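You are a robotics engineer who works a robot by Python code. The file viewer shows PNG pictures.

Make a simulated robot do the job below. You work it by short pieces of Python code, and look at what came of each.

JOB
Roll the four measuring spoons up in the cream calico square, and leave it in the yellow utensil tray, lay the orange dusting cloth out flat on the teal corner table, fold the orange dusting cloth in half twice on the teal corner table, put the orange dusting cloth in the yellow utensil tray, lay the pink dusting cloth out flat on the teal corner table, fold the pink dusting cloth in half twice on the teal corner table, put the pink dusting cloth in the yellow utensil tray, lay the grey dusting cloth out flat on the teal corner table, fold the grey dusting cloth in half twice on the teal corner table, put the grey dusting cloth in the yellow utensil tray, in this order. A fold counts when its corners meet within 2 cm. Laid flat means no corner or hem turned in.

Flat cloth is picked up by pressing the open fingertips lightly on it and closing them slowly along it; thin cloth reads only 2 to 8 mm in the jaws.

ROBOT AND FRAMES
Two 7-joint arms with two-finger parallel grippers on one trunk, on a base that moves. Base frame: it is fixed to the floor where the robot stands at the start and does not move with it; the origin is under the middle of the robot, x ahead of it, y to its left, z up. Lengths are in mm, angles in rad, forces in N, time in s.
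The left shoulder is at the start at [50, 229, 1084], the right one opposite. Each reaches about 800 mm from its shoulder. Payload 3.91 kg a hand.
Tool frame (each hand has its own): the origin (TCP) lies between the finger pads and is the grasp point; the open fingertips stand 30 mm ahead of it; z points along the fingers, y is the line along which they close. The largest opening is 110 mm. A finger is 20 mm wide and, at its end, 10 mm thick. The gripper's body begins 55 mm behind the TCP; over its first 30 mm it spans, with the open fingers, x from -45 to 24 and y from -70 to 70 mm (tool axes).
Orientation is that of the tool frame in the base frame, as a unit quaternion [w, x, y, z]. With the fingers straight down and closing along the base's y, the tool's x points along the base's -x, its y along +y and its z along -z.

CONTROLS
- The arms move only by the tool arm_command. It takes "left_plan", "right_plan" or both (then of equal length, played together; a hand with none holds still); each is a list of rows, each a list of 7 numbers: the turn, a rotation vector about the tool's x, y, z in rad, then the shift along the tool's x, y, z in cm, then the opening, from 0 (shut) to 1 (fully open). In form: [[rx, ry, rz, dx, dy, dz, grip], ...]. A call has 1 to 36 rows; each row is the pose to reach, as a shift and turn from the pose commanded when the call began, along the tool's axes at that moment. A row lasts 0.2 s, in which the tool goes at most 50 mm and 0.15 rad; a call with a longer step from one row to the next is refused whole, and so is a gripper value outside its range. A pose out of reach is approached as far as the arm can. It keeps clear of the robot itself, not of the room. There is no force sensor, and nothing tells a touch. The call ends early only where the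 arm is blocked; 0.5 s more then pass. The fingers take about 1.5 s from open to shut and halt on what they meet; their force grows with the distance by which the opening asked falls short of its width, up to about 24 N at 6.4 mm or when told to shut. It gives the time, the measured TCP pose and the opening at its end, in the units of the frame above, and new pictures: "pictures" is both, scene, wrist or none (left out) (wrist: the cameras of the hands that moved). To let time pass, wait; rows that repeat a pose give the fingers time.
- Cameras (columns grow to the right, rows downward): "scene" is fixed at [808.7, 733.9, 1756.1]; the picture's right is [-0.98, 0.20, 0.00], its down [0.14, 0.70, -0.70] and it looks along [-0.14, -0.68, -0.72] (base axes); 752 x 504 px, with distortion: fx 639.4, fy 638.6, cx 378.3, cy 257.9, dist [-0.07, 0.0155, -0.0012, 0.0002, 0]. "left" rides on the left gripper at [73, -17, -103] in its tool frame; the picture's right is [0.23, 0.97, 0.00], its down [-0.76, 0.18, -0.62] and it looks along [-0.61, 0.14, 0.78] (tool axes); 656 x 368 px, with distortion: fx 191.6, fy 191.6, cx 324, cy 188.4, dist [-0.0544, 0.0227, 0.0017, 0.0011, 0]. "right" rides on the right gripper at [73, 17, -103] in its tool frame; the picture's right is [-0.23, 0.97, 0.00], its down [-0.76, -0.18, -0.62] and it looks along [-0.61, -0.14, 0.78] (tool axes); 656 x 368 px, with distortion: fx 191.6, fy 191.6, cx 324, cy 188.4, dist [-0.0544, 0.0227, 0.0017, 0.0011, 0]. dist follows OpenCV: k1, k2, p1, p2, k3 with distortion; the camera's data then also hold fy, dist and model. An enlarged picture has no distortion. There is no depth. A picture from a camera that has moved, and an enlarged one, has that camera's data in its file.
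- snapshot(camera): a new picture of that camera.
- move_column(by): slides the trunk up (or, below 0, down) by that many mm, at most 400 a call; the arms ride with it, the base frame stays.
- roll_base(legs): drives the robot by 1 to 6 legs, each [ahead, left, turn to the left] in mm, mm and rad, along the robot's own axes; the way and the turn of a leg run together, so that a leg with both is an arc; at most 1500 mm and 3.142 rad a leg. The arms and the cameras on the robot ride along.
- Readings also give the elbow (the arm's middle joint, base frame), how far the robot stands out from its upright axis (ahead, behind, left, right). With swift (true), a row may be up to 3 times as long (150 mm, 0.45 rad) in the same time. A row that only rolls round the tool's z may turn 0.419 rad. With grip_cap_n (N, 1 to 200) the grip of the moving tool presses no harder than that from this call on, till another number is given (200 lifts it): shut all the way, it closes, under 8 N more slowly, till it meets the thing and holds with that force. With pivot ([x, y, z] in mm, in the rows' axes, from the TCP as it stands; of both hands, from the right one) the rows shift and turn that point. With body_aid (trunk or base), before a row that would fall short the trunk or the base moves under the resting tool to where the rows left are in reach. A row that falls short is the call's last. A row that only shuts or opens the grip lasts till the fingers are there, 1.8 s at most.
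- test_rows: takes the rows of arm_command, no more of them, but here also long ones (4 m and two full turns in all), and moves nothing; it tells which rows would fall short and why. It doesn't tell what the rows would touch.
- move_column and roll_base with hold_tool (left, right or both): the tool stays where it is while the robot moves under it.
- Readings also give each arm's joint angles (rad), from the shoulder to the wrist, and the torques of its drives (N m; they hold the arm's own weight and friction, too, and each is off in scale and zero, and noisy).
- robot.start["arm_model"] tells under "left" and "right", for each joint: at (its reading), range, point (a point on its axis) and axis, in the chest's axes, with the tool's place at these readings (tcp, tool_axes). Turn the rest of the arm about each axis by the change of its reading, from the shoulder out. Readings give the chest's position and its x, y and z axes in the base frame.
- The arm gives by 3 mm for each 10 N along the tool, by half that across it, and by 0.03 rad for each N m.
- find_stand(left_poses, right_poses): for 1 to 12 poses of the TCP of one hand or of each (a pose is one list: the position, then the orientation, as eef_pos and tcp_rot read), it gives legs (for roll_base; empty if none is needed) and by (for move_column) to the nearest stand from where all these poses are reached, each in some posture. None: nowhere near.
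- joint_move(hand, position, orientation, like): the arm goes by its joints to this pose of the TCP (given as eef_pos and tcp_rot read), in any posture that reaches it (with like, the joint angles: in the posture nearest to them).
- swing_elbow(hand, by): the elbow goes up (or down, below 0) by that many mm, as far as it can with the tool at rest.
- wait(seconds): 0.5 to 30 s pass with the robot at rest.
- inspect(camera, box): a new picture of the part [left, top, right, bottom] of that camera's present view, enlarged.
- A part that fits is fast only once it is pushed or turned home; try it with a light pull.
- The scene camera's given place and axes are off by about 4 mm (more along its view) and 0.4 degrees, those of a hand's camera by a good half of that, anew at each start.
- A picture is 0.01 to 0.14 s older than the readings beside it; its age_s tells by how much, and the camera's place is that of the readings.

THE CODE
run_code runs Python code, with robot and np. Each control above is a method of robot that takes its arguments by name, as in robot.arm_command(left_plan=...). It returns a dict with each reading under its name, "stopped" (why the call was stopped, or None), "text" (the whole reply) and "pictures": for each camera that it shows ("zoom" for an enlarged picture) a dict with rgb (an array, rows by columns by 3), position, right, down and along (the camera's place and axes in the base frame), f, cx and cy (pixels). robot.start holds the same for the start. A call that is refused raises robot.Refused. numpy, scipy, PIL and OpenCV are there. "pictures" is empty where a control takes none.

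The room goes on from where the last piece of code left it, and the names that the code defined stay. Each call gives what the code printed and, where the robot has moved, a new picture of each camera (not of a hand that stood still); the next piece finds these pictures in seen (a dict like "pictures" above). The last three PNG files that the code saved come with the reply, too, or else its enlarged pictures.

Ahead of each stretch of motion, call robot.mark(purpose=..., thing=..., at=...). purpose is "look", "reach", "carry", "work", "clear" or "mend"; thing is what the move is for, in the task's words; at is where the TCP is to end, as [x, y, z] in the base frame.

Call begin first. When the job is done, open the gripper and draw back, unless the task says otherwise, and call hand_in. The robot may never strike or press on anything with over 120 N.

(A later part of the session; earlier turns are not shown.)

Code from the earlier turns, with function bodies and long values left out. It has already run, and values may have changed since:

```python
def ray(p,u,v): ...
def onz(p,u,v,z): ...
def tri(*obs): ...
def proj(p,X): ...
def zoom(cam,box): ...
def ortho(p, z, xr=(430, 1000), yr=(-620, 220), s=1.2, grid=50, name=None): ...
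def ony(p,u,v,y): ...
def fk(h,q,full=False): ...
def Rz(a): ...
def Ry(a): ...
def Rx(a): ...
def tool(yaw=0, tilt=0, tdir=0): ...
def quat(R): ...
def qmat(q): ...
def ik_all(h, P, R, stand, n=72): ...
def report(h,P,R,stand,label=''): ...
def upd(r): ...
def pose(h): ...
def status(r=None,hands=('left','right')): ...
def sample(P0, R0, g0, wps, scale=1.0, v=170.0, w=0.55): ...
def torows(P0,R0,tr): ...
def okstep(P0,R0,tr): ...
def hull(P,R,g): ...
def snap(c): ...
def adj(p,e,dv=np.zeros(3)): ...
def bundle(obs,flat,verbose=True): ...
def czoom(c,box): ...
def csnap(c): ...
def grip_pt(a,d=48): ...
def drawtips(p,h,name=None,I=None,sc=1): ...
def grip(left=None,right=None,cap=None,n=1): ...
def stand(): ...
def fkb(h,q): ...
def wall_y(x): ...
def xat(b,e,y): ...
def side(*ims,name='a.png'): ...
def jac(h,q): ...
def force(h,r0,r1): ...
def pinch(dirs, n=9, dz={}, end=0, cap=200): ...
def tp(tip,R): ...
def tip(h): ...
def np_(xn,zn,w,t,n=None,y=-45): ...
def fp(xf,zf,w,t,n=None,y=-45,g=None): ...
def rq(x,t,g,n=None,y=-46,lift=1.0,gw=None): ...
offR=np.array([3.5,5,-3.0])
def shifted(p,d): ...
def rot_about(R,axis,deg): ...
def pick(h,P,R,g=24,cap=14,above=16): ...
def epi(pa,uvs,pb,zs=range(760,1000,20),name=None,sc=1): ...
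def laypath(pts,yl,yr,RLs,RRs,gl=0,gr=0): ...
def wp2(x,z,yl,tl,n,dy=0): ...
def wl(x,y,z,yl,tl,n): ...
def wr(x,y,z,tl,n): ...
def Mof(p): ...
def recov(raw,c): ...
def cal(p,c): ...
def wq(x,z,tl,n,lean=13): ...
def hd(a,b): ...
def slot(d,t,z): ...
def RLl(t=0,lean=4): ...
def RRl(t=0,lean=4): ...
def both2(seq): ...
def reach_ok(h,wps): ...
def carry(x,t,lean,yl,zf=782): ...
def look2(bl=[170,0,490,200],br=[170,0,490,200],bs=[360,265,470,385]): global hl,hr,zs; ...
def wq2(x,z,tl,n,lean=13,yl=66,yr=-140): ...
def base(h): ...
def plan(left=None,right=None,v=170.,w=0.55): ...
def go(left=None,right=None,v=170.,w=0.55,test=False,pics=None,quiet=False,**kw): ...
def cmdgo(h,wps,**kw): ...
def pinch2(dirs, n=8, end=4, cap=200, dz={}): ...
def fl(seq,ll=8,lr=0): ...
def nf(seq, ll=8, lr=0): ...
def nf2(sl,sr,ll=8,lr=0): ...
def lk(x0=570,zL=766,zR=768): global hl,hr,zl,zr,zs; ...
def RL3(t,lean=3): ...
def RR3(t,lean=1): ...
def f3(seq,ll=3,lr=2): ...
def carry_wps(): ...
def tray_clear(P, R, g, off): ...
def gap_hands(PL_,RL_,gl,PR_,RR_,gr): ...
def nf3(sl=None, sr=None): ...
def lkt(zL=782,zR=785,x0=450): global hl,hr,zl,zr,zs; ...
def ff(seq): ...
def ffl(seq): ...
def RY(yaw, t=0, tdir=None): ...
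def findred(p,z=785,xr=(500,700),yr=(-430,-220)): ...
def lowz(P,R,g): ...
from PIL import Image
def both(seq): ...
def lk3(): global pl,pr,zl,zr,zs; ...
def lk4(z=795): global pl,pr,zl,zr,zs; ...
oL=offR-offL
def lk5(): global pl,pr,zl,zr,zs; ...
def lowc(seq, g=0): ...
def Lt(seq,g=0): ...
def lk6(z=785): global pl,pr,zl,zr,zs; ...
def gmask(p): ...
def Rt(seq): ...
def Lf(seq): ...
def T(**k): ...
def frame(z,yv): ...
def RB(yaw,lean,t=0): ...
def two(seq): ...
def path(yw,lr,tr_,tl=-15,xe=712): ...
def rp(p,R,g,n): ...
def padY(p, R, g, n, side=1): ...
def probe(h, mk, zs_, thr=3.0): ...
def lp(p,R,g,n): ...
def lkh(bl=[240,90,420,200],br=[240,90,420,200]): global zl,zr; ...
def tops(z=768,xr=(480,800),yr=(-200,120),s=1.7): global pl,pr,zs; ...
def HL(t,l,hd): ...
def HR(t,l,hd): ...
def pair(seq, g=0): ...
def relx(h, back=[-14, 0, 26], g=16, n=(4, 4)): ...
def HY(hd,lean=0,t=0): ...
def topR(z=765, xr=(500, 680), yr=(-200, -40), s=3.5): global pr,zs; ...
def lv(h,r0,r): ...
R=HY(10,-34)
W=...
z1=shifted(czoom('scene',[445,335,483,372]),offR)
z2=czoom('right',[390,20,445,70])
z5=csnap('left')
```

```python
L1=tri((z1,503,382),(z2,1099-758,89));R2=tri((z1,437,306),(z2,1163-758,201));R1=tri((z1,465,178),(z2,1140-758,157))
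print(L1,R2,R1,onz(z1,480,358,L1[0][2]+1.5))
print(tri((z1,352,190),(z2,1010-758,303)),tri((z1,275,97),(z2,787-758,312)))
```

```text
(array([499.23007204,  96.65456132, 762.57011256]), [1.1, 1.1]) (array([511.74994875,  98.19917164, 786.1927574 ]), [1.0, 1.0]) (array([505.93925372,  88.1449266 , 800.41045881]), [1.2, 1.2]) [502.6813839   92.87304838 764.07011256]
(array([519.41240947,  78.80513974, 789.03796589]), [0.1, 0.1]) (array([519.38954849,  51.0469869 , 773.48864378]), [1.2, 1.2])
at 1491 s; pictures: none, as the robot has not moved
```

```python
robot.mark(purpose='work',thing='orange dusting cloth',at=[514,76,796])
R=HY(4,0)
r0=go(right=[rp([525,50,830],R,4,5),rp([514,66,792],R,2,3)],grip_cap_n=200,quiet=True)
r1=go(right=[rp([514,71,776],R,2,3),rp([514,76,764.5],R,2,3)],grip_cap_n=200,quiet=True);lv('right',r0,r1)
za=czoom('scene',[435,325,485,375]);zb=czoom('right',[280,100,400,185]);side(za['rgb'],zb['rgb'],name='a.png')
robot.mark(purpose='clear',thing='orange dusting cloth',at=[530,30,860])
r=go(right=[rp([514,76,780],R,2,3),rp([518,66,810],R,8,3),rp([545,10,835],R,20,4)],grip_cap_n=200)
z1=shifted(czoom('scene',[440,330,485,375]),offR);z2=czoom('right',[370,30,490,120]);side(z1['rgb'],z2['rgb'],name='b.png')
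```

```text
lean 0.34 centre z 767.60  +y finger 767.62  -y finger 767.58  F 9.1
t 1497.5 stopped: None
  right [544.8, 11.3, 865.2] z [ 0.  0. -1.] x [-1.   -0.07 -0.  ] w 20.0 elb [ 503. -279. 1126.] q [ 1.73  0.46 -1.84  2.03 -1.53  1.33 -1.71]
at 1497 s; pictures: scene, right, a.png, b.png
```

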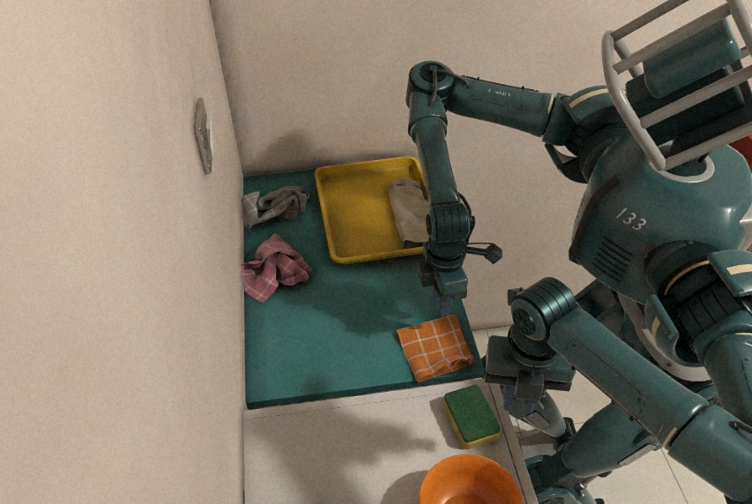

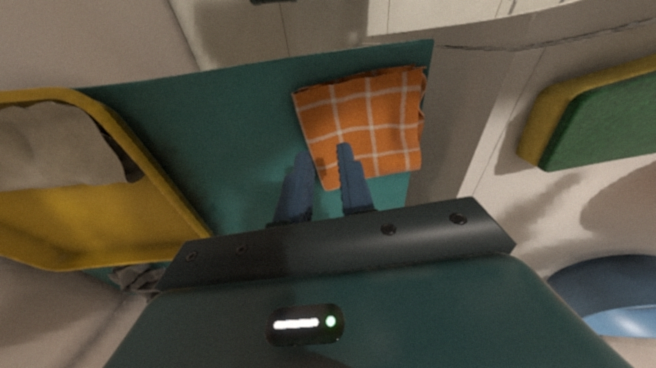

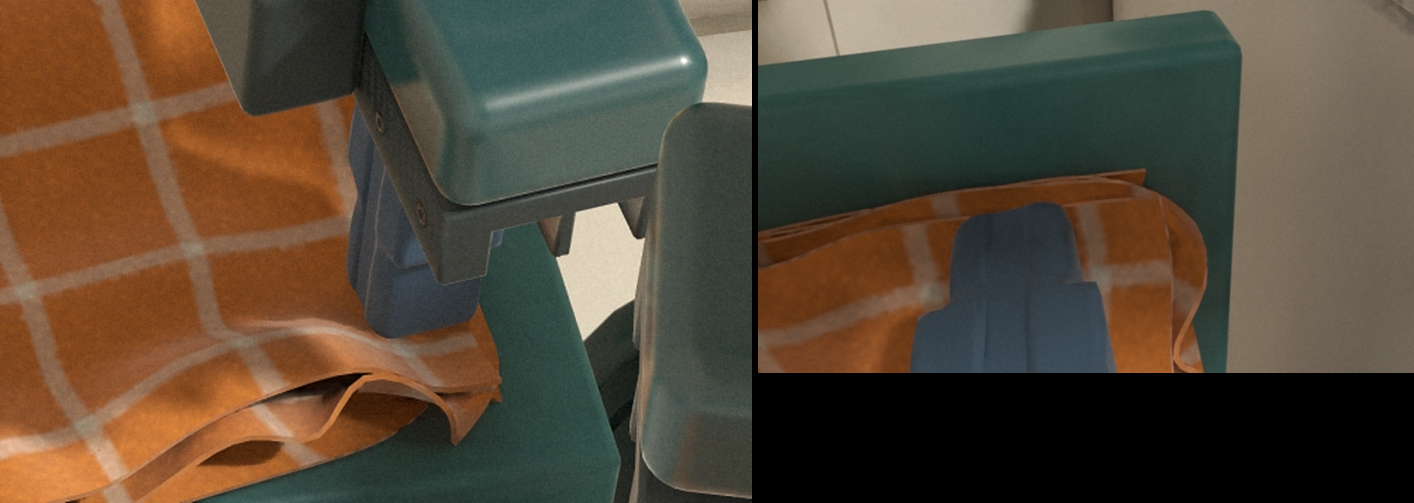

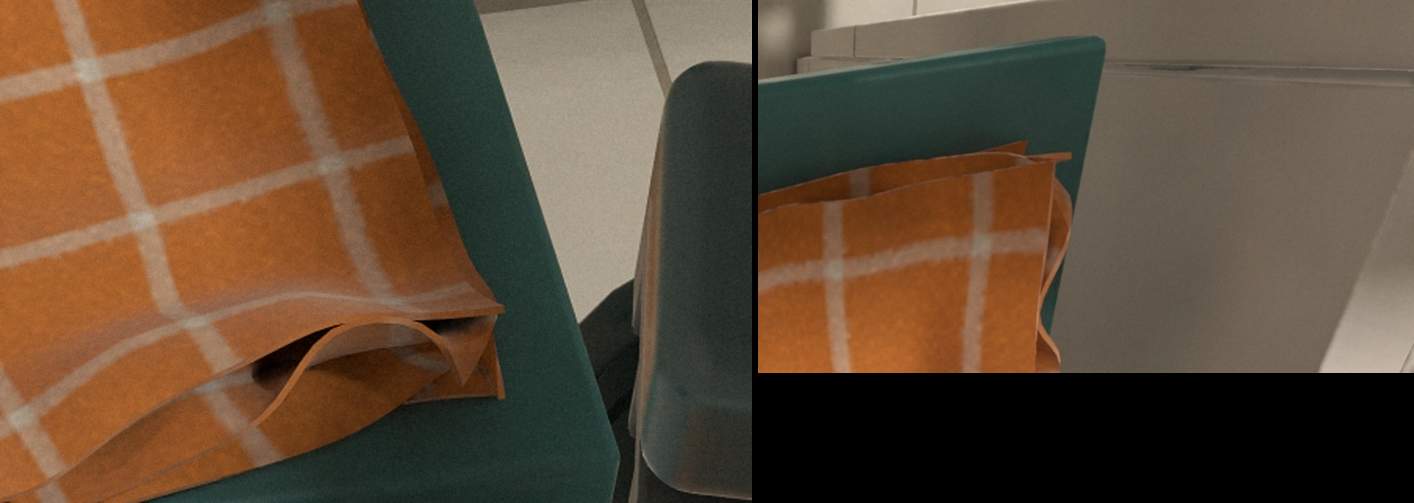

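```python
L1=tri((z1,505,398),(z2,1027-758,141));R2=tri((z1,461,386),(z2,1071-758,156));R1=tri((z1,504,311),(z2,1054-758,163))
print(L1,R2,R1)
for a,b in((L1,R2),(L1,R1),(R1,R2)): print(np.linalg.norm(a[0]-b[0]))
z3=czoom('scene',[460,350,478,368]);z4=czoom('right',[408,55,436,85]);side(z3['rgb'],z4['rgb'],name='b.png')
topR(767,(470,700),(-120,140),2.4)
```

```text
(array([499.92724851, 102.09071094, 762.32357788]), [0.7, 0.7]) (array([506.21171682, 106.43879356, 772.73691714]), [4.4, 4.4]) (array([501.62465282,  99.59313058, 784.26638346]), [0.8, 0.8])
12.916578449341845
22.14962315363191
14.171550775380647
at 1497 s; pictures: b.png, a.png
```

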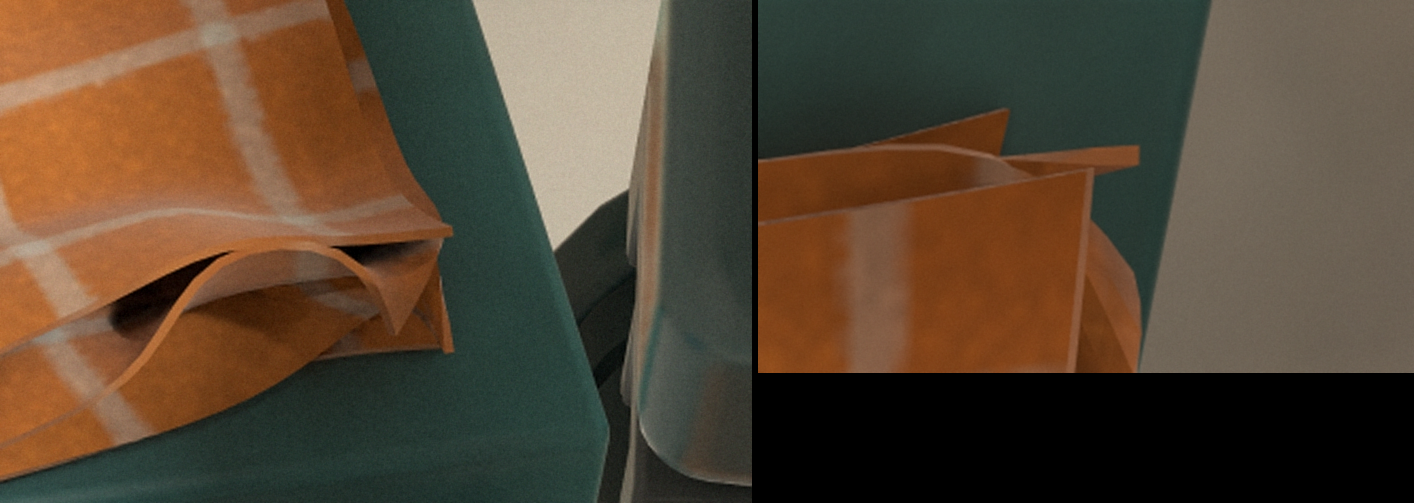

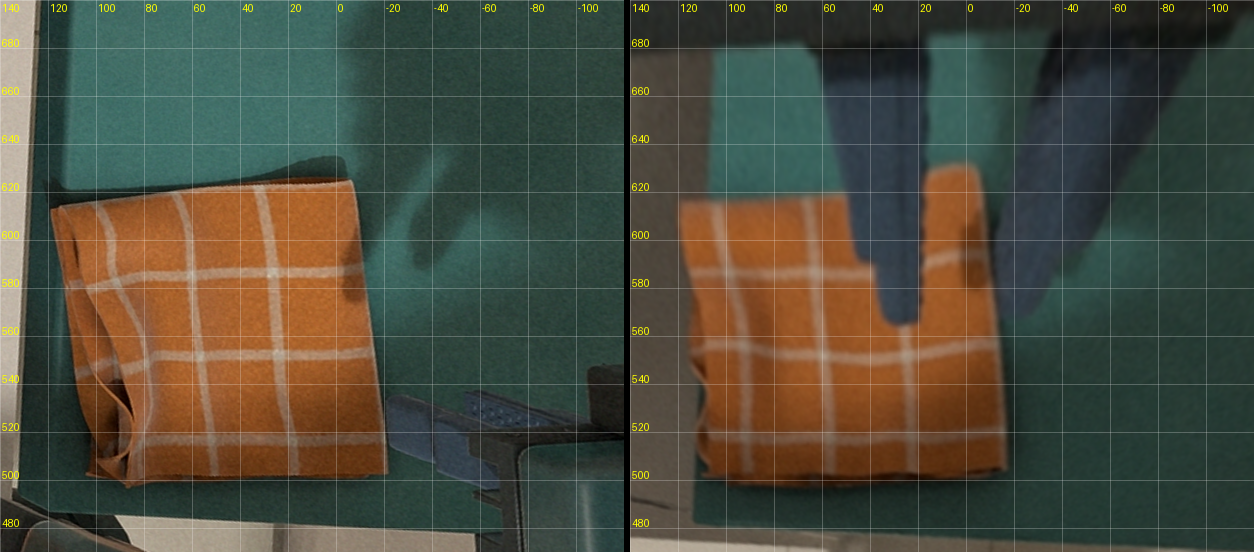

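```python
z3s=shifted(z3,offR)
print('L2',tri((z3s,452,352),(z4,1139-758,150)))
print('R1',tri((z3s,453,232),(z4,1093-758,169)))
print('L1',onz(z4,1008-758,108,762.5))
for n,uv in [('R2 tip',(396,336)),('arch top',(280,245)),('arch foot',(125,388)),('L2 bulge',(190,425))]:
    o,d=ray(z3s,*uv);print(n,[np.round(o+d*(y-o[1])/d[1]) for y in (100,105,110,115)])
```

```text
L2 (array([502.84174063, 108.24308936, 771.7618329 ]), [1.0, 1.0])
R1 (array([501.34931918,  99.64940928, 784.5229436 ]), [1.1, 1.1])
L1 [498.97509657 102.29182309 762.5       ]
R2 tip [array([508., 100., 765.]), array([510., 105., 773.]), array([513., 110., 781.]), array([515., 115., 788.])]
arch top [array([525., 100., 789.]), array([527., 105., 797.]), array([529., 110., 805.]), array([532., 115., 812.])]
arch foot [array([542., 100., 764.]), array([545., 105., 772.]), array([547., 110., 780.]), array([549., 115., 788.])]
L2 bulge [array([533., 100., 754.]), array([535., 105., 761.]), array([538., 110., 769.]), array([540., 115., 777.])]
at 1497 s; pictures: none, as the robot has not moved
```

```python
robot.mark(purpose='work',thing='orange dusting cloth',at=[528,96,796])
R=HY(4,0)
r0=go(right=[rp([533,75,815],R,3,4),rp([531,95,792],R,2,3)],grip_cap_n=200,quiet=True)
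r1=go(right=[rp([530,96,777],R,2,3),rp([527,96,764.5],R,2,3)],grip_cap_n=200,quiet=True);lv('right',r0,r1)
za=czoom('scene',[445,335,485,375]);zb=czoom('right',[280,100,400,185]);side(za['rgb'],zb['rgb'],name='a.png')
robot.mark(purpose='clear',thing='orange dusting cloth',at=[545,10,865])
r=go(right=[rp([527,96,780],R,2,3),rp([530,80,810],R,8,3),rp([550,0,835],R,30,4)],grip_cap_n=200)
z1=shifted(czoom('scene',[452,342,482,372]),offR);z2=czoom('right',[395,40,465,110]);side(z1['rgb'],z2['rgb'],name='b.png')
```

```text
lean 0.00 centre z 767.90  +y finger 767.90  -y finger 767.90  F 9.8
t 1503.5 stopped: None
  right [549.2, 0.3, 865.1] z [ 0.    0.01 -1.  ] x [-1.   -0.07 -0.  ] w 30.4 elb [ 498. -287. 1129.] q [ 1.75  0.49 -1.86  2.03 -1.52  1.31 -1.75]
at 1504 s; pictures: scene, right, a.png, b.png
```

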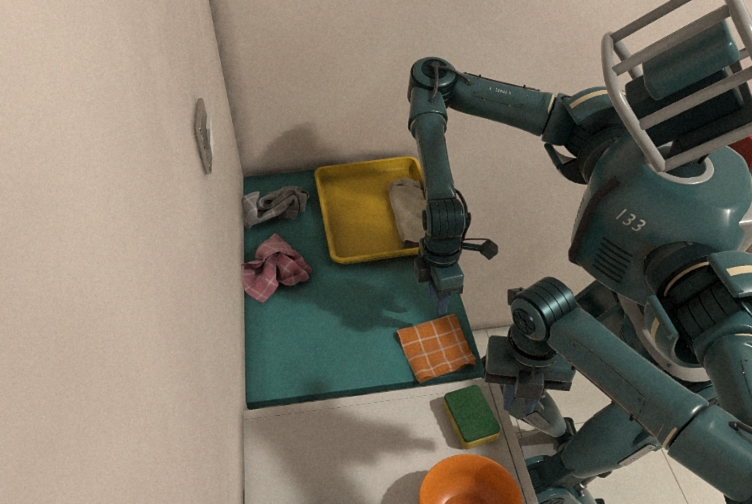

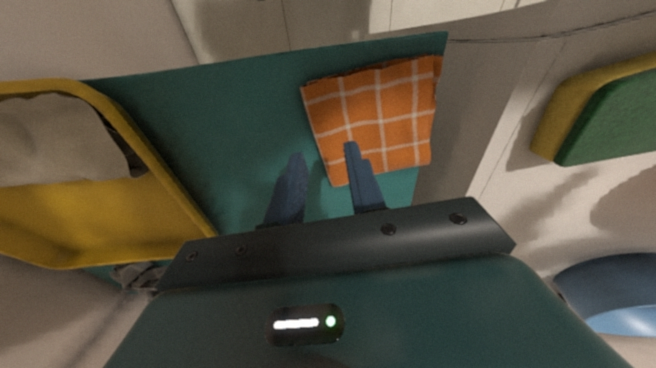

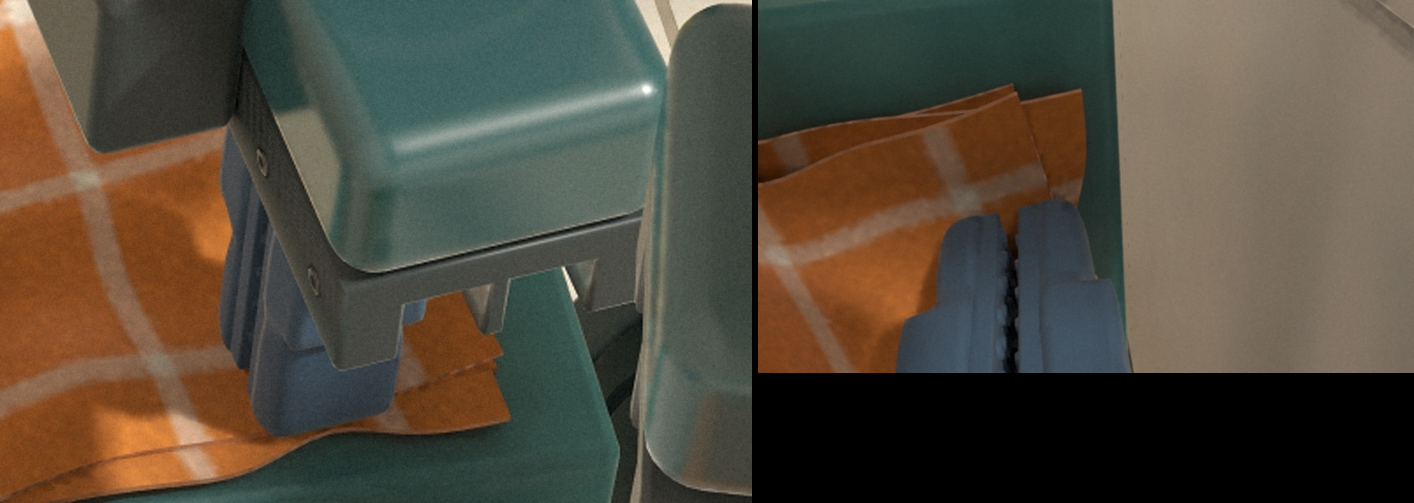

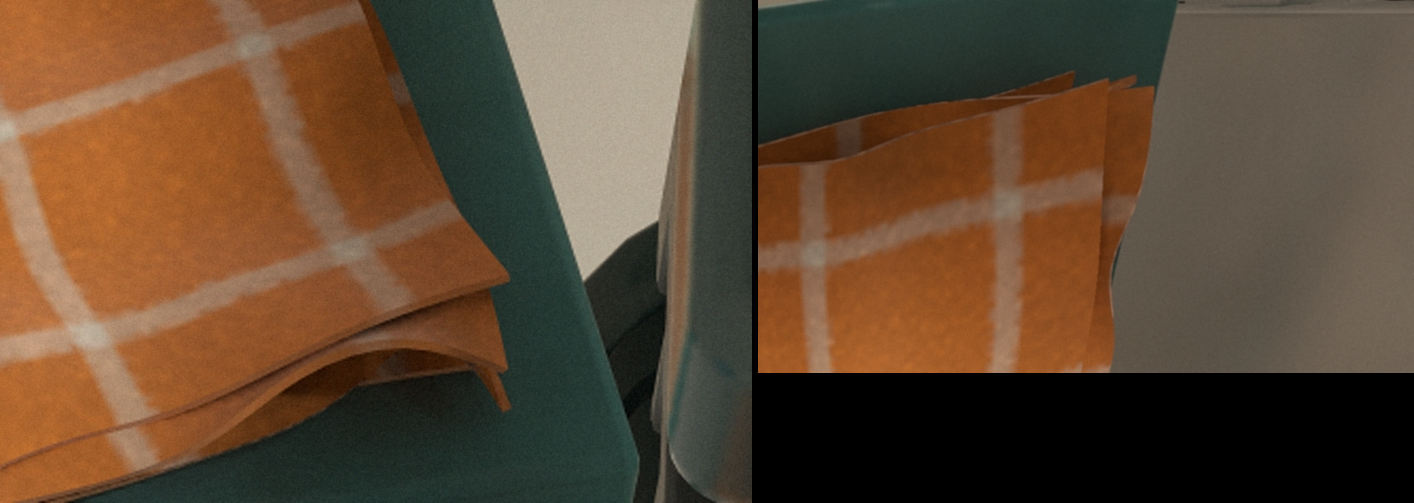

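```python
C={'R1':tri((z1,510,280),(z2,1109-758,79)),'R2':tri((z1,508,370),(z2,1153-758,87)),'L2':tri((z1,510,409),(z2,1137-758,75))}
C={k:v[0] for k,v in C.items() if print(k,v) is None};C['L1']=onz(z2,1075-758,71,762.5);print(C['L1'])
import itertools
for a,b in itertools.combinations(C,2): print(a,b,round(np.linalg.norm(C[a]-C[b]),1))
topR(767,(470,700),(-120,140),2.4)
```

```text
R1 (array([497.20903962,  99.16328346, 779.02988766]), [1.0, 1.0])
R2 (array([500.04656575, 108.76175955, 774.32814181]), [0.9, 0.9])
L2 (array([499.029111  , 109.47404317, 766.73831337]), [1.1, 1.1])
[496.27729193 101.22996029 762.5       ]
R1 R2 11.1
R1 L2 16.1
R1 L1 16.7
R2 L2 7.7
R2 L1 14.5
L2 L1 9.7
at 1504 s; pictures: a.png
```

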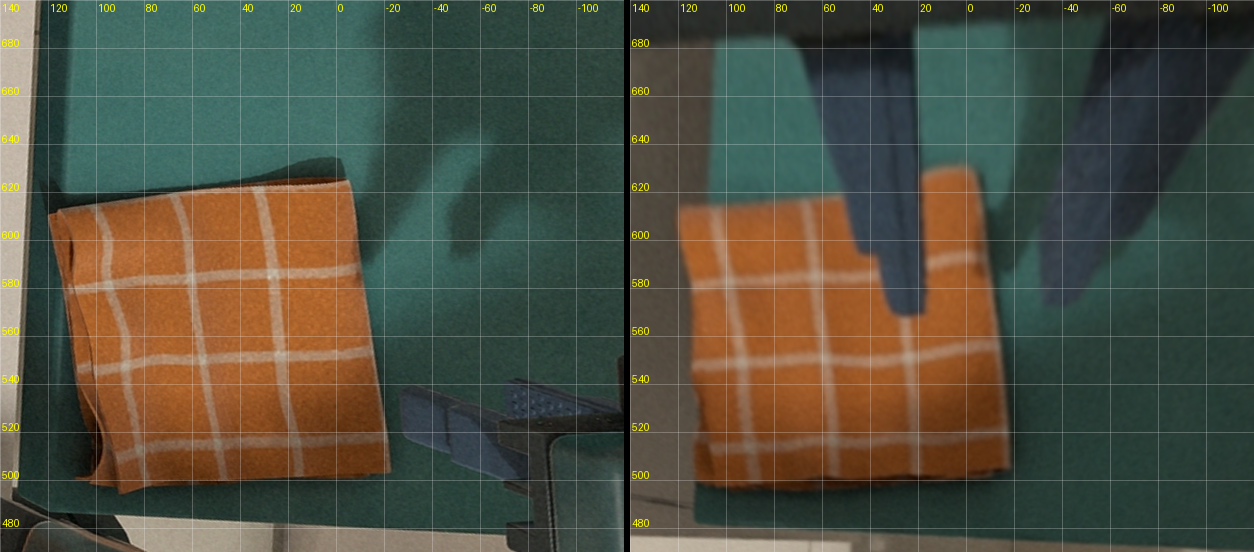

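```python
r=robot.wait(seconds=2)
s=shifted(czoom('scene',[300,140,460,280]),offR)
a=ortho(s,767.5,(430,760),(-570,-150),2.0,grid=20);b=ortho(s,794,(430,760),(-570,-150),2.0,grid=20);side(a,b,name='a.png')
```

```text
at 1506 s; pictures: scene, a.png
```

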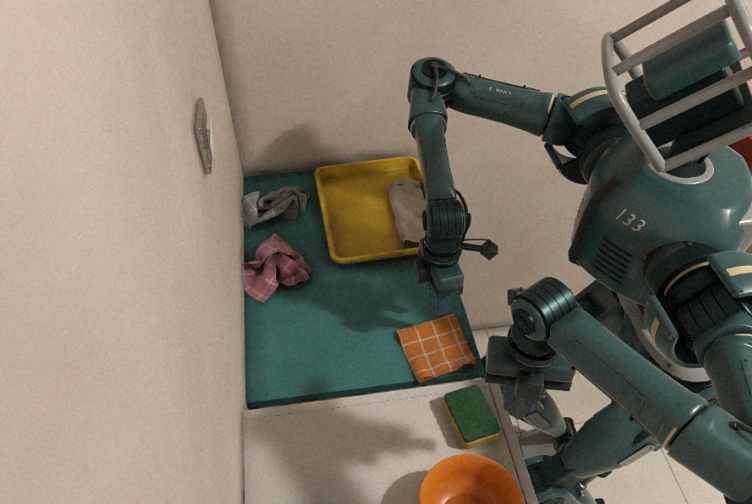

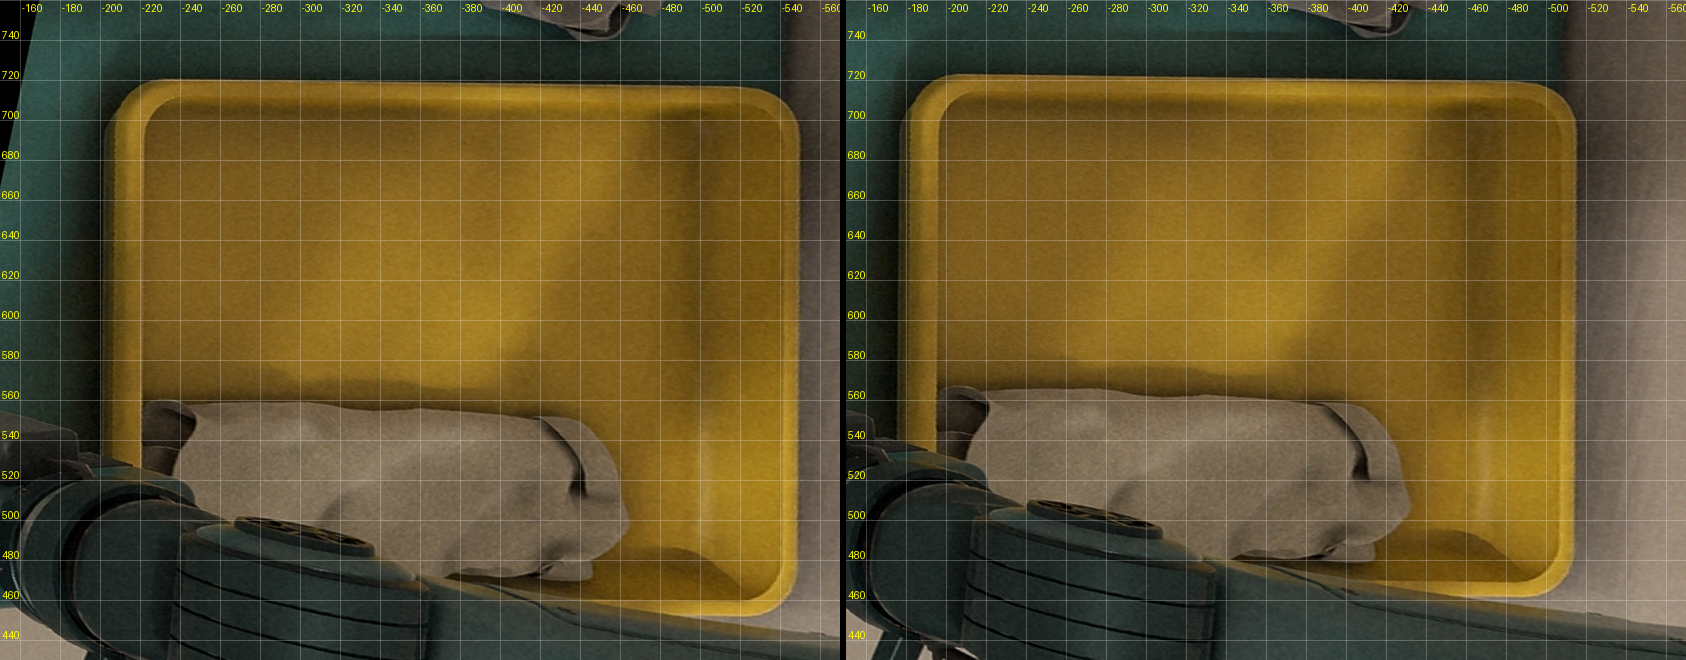

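```python
robot.mark(purpose='reach',thing='orange dusting cloth',at=[565,-2,795])
r0=go(right=[rp([563,-2,800],HY(7,1.5),32,3),rp([565,-2,775],HY(7,1.5),32,3)],grip_cap_n=200,quiet=True)
za=czoom('right',[260,100,390,185])
r1=go(right=[rp([565,-2,762.5],HY(7,1.5),32,3)],grip_cap_n=200,quiet=True);lv('right',r0,r1)
zb=czoom('right',[260,100,390,185]);side(za['rgb'],zb['rgb'],name='b.png')
z3=czoom('scene',[390,295,470,355]);Image.fromarray(z3['rgb']).save('c.png')
```

```text
lean 1.72 centre z 765.61  +y finger 766.18  -y finger 765.04  F 10.7
at 1508 s; pictures: scene, right, b.png, c.png
```

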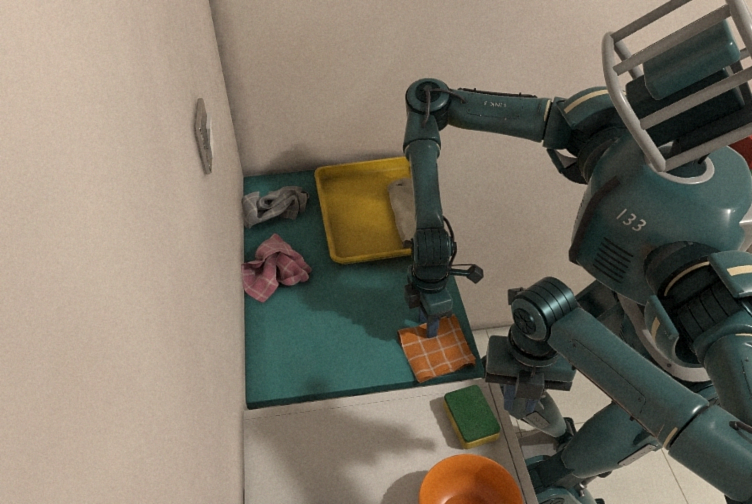

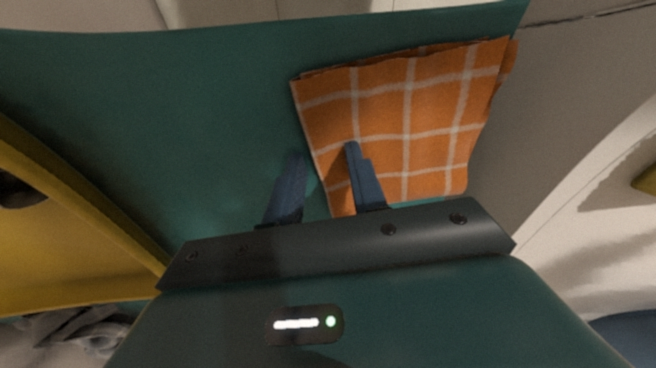

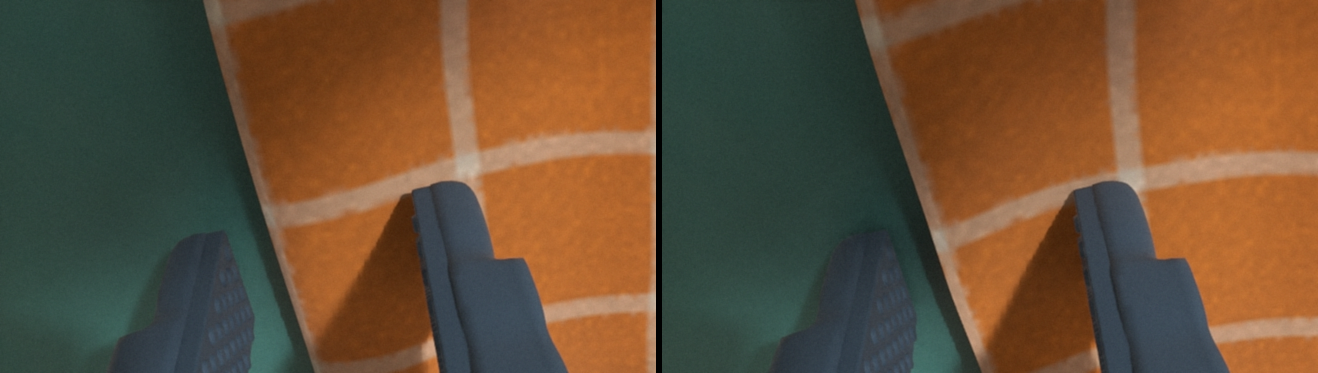

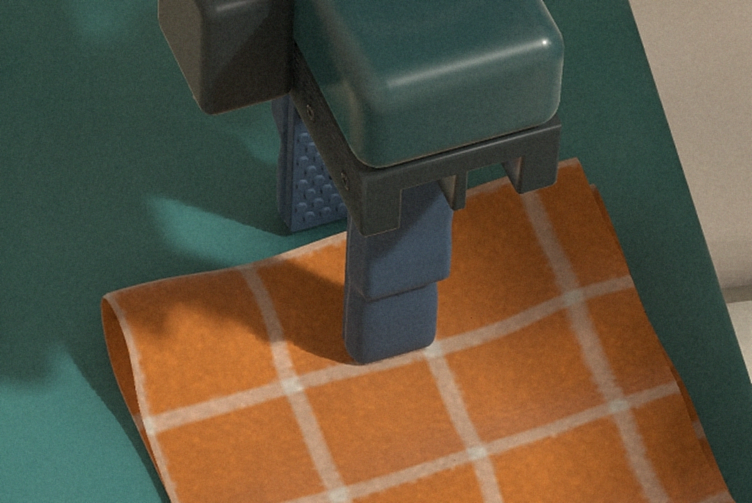

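```python
W=[padY([563,14,762.5],HY(7,1.5),16,6,1)]
r2=go(right=W,grip_cap_n=200,quiet=True);lv('right',r0,r2)
zb=czoom('right',[260,100,390,185]);z3=czoom('scene',[390,295,470,355]);side(zb['rgb'],z3['rgb'],name='b.png')
```

```text
lean 1.72 centre z 766.51  +y finger 766.83  -y finger 766.20  F 12.2
at 1510 s; pictures: scene, right, b.png
```

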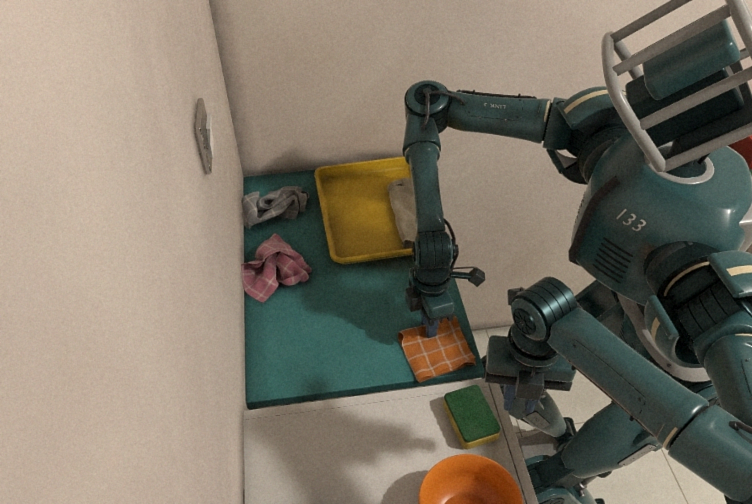

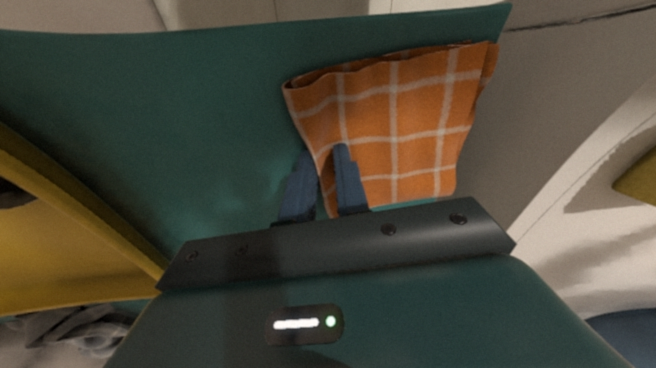

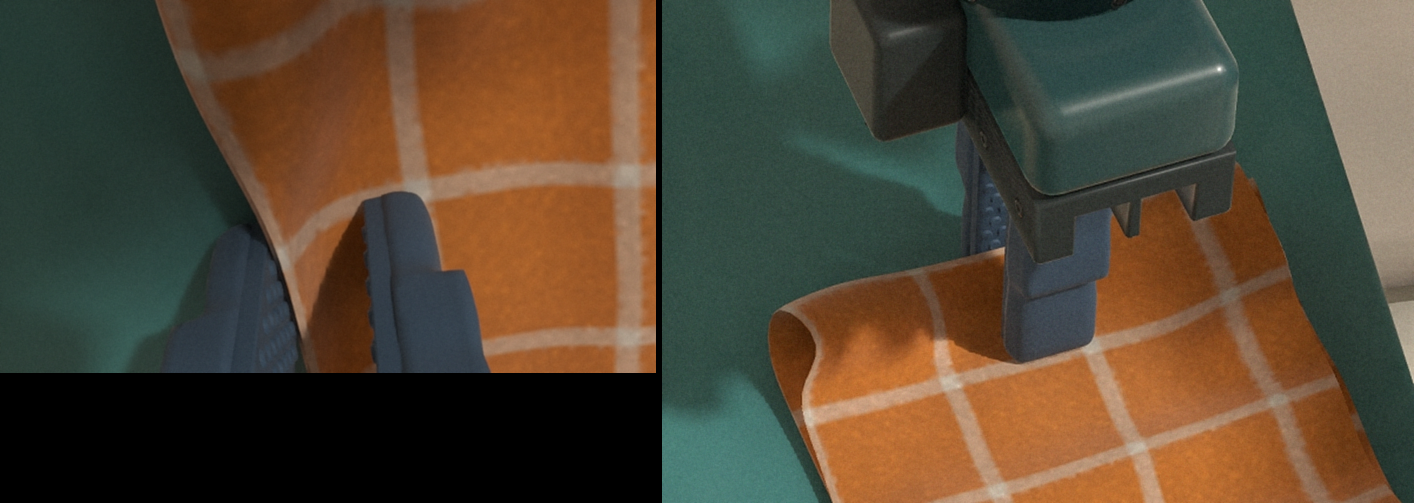

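```python
W=[padY([563,14,763],HY(7,3.5),7,4,1)]
r2=go(right=W,grip_cap_n=200,quiet=True);lv('right',r0,r2)
za=czoom('right',[250,70,390,185])
r=pinch2({'right':[0,0.4,0]},n=2,end=0,cap=12)
robot.mark(purpose='carry',thing='orange dusting cloth',at=[600,-432,805])
r=go(right=[rp([562,14,792],HY(7,3),0,4)],grip_cap_n=12)
zb=czoom('right',[250,70,390,185]);z3=czoom('scene',[390,290,490,385]);side(za['rgb'],zb['rgb'],name='b.png');Image.fromarray(z3['rgb']).save('c.png')
```

```text
lean 3.65 centre z 766.26  +y finger 766.75  -y finger 765.77  F 10.0
t 1511.6 stopped: None
  right [564.4, 12.6, 796.3] z [ 0.    0.06 -1.  ] x [-0.99 -0.12 -0.01] w 9.4 elb [ 506. -278. 1083.] q [ 1.59  0.46 -1.92  1.92 -1.66  1.18 -1.83]
t 1513.0 stopped: None
  right [561.9, 13.5, 822.6] z [-0.    0.06 -1.  ] x [-0.99 -0.12 -0.  ] w 4.6 elb [ 505. -280. 1097.] q [ 1.64  0.47 -1.88  1.95 -1.61  1.23 -1.83]
at 1513 s; pictures: scene, right, b.png, c.png
```

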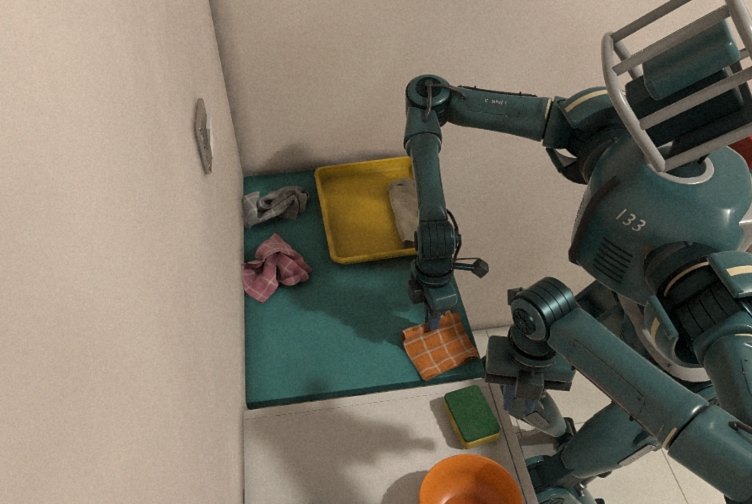

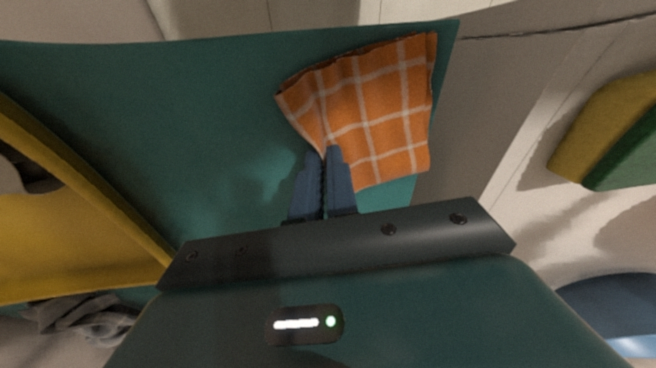

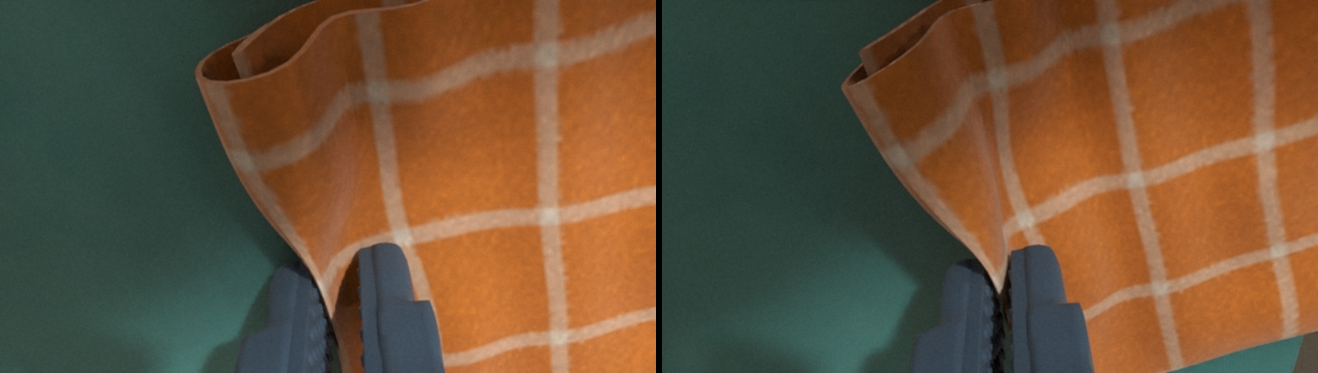

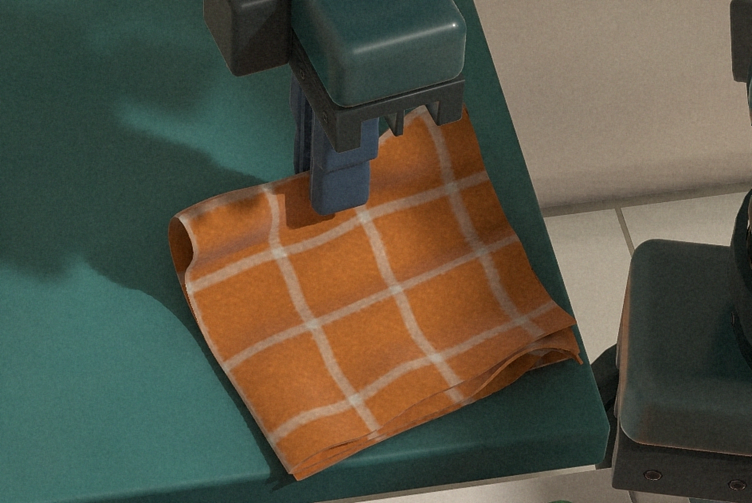

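```python
W=[rp([562,22,835],HY(5,8),0,4),rp([570,10,895],HY(-5,12),0,4),rp([600,-90,930],HY(-35,15),0,6),rp([640,-280,930],HY(-72,18),0,8),rp([655,-425,905],HY(-91,20),0,7)]
print(go(right=W+[rp([598,-432,778],HY(-91,28),0,8)],test=True))
```

```text
right rows 37 min tip z 773 body z 820 max x 693 y -477..85
every row is in reach
True
at 1513 s; pictures: scene
```

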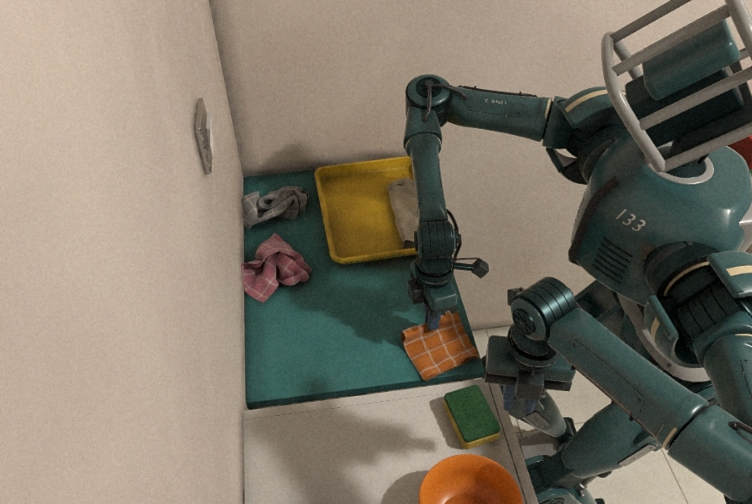

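```python
r=go(right=W[:4],grip_cap_n=12)
zb=czoom('right',[200,60,440,230]);z3=czoom('scene',[310,150,450,290]);side(zb['rgb'],z3['rgb'],name='b.png')
```

```text
t 1517.9 stopped: None
  right [631.1, -282.0, 958.6] z [ 0.29  0.09 -0.95] x [-0.31  0.95 -0.  ] w 4.6 elb [ 313. -442. 1114.] q [ 1.89  1.29 -1.76  1.9  -1.53  1.35 -1.31]
at 1518 s; pictures: scene, right, b.png
```

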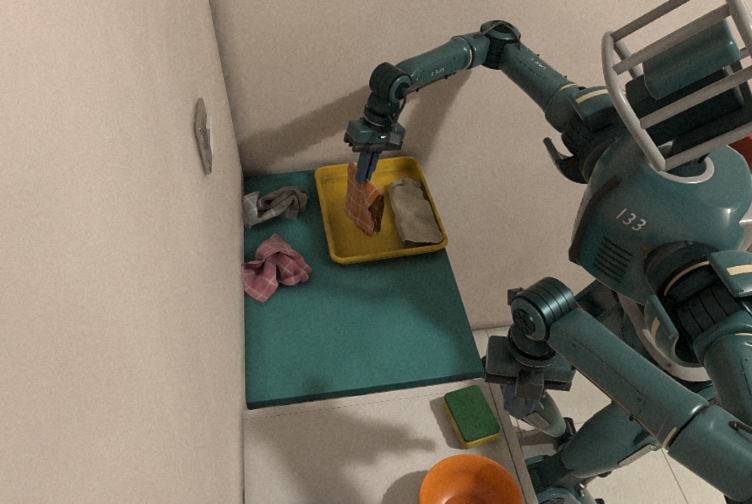

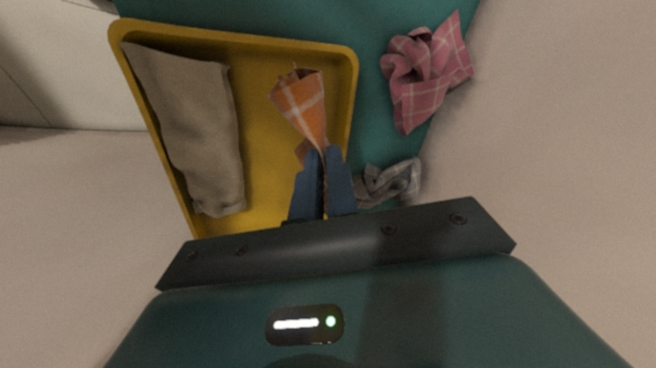

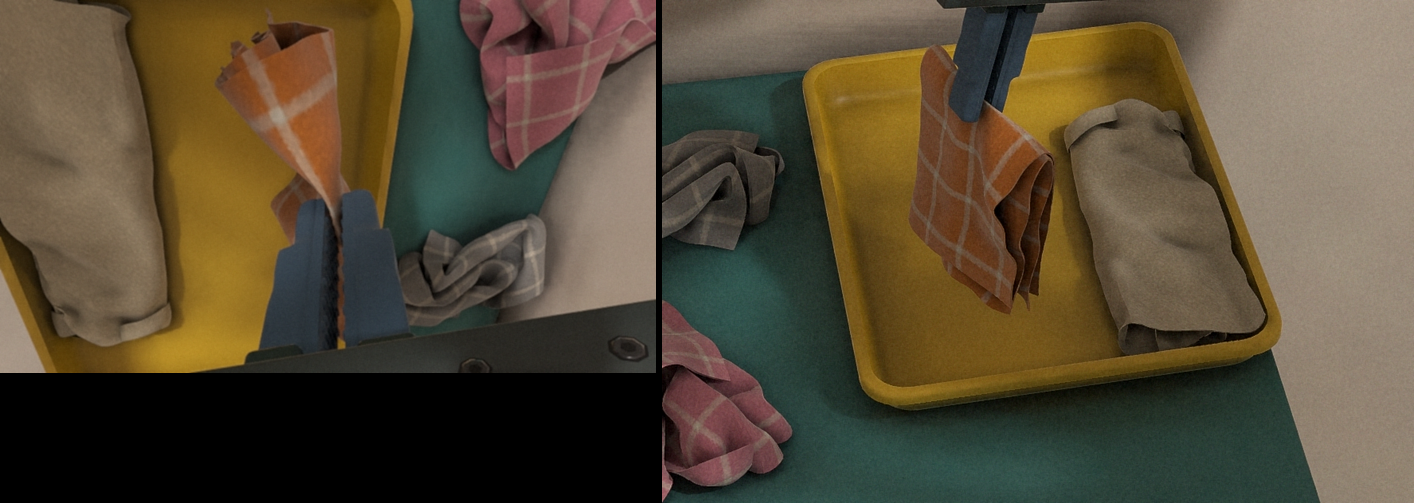

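```python
W=[rp([675,-395,915],HY(-88,20),0,5),rp([688,-428,893],HY(-91,22),0,3)]
r=go(right=W,grip_cap_n=12)
z3=czoom('scene',[300,120,420,240]);zb=czoom('right',[200,60,440,230]);side(zb['rgb'],z3['rgb'],name='b.png')
s=shifted(z3,offR)
```

```text
t 1520.3 stopped: None
  right [675.8, -427.5, 919.9] z [ 0.37 -0.01 -0.93] x [0.02 1.   0.  ] w 4.6 elb [ 305. -445. 1102.] q [ 1.82  1.33 -1.84  1.51 -1.57  1.17 -1.41]
at 1521 s; pictures: scene, right, b.png
```

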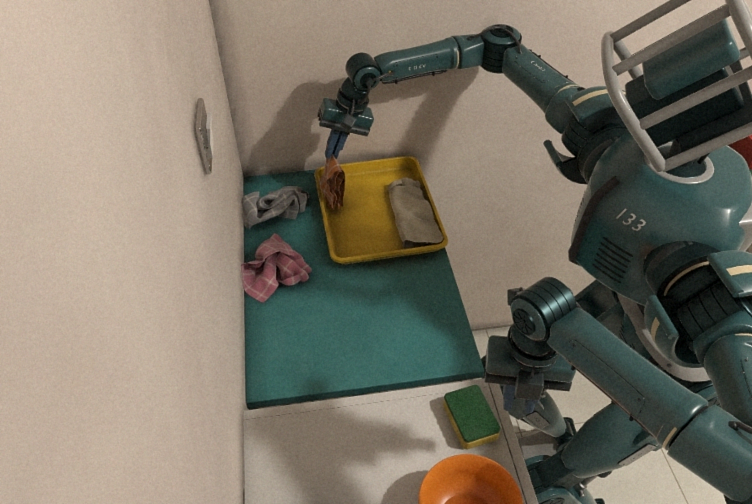

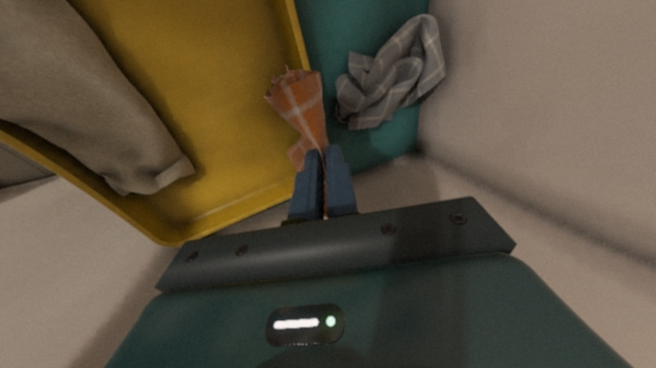

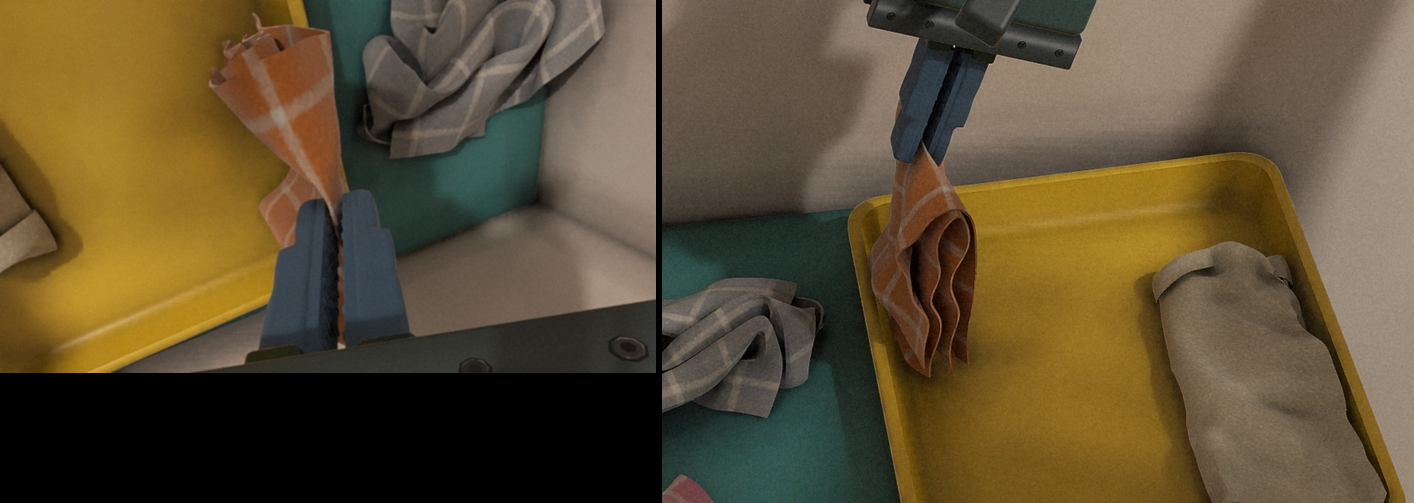

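```python
z3=shifted(czoom('scene',[315,165,360,215]),offR);zb=czoom('right',[255,55,335,115]);side(z3['rgb'],zb['rgb'],name='b.png')
```

```text
at 1521 s; pictures: b.png
```

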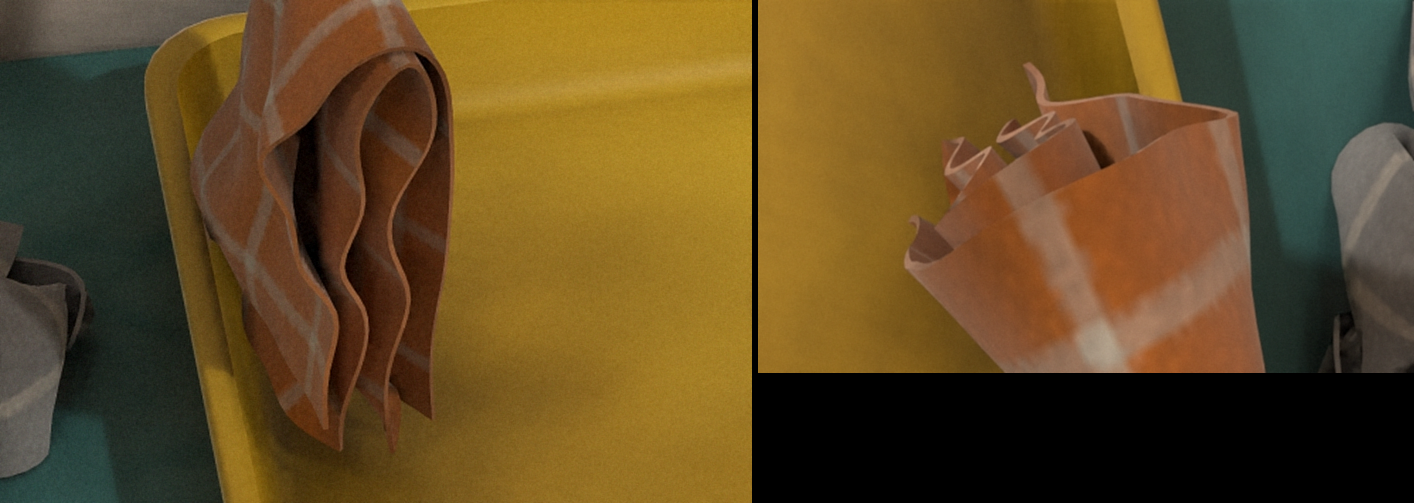

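```python
for n,a,b in [('R1',(326,430),(1027,64)),('R2',(341,450),(1000,135)),('L2',(394,451),(947,142)),('L1',(433,418),(913,217))]:
    print(n,tri((z3,*a),(zb,b[0]-758,b[1])))
print(tip('right'))
```

```text
R1 (array([ 695.78924997, -362.46029508,  790.60297963]), [1.4, 1.4])
R2 (array([ 690.64872397, -372.54491556,  774.66902669]), [0.5, 0.5])
L2 (array([ 679.75056923, -370.62289131,  774.19782272]), [1.6, 1.6])
L1 (array([ 668.84749346, -380.25881201,  773.99108485]), [1.4, 1.4])
[ 686.95942594 -427.68773628  892.0534209 ]
at 1521 s; pictures: none, as the robot has not moved
```

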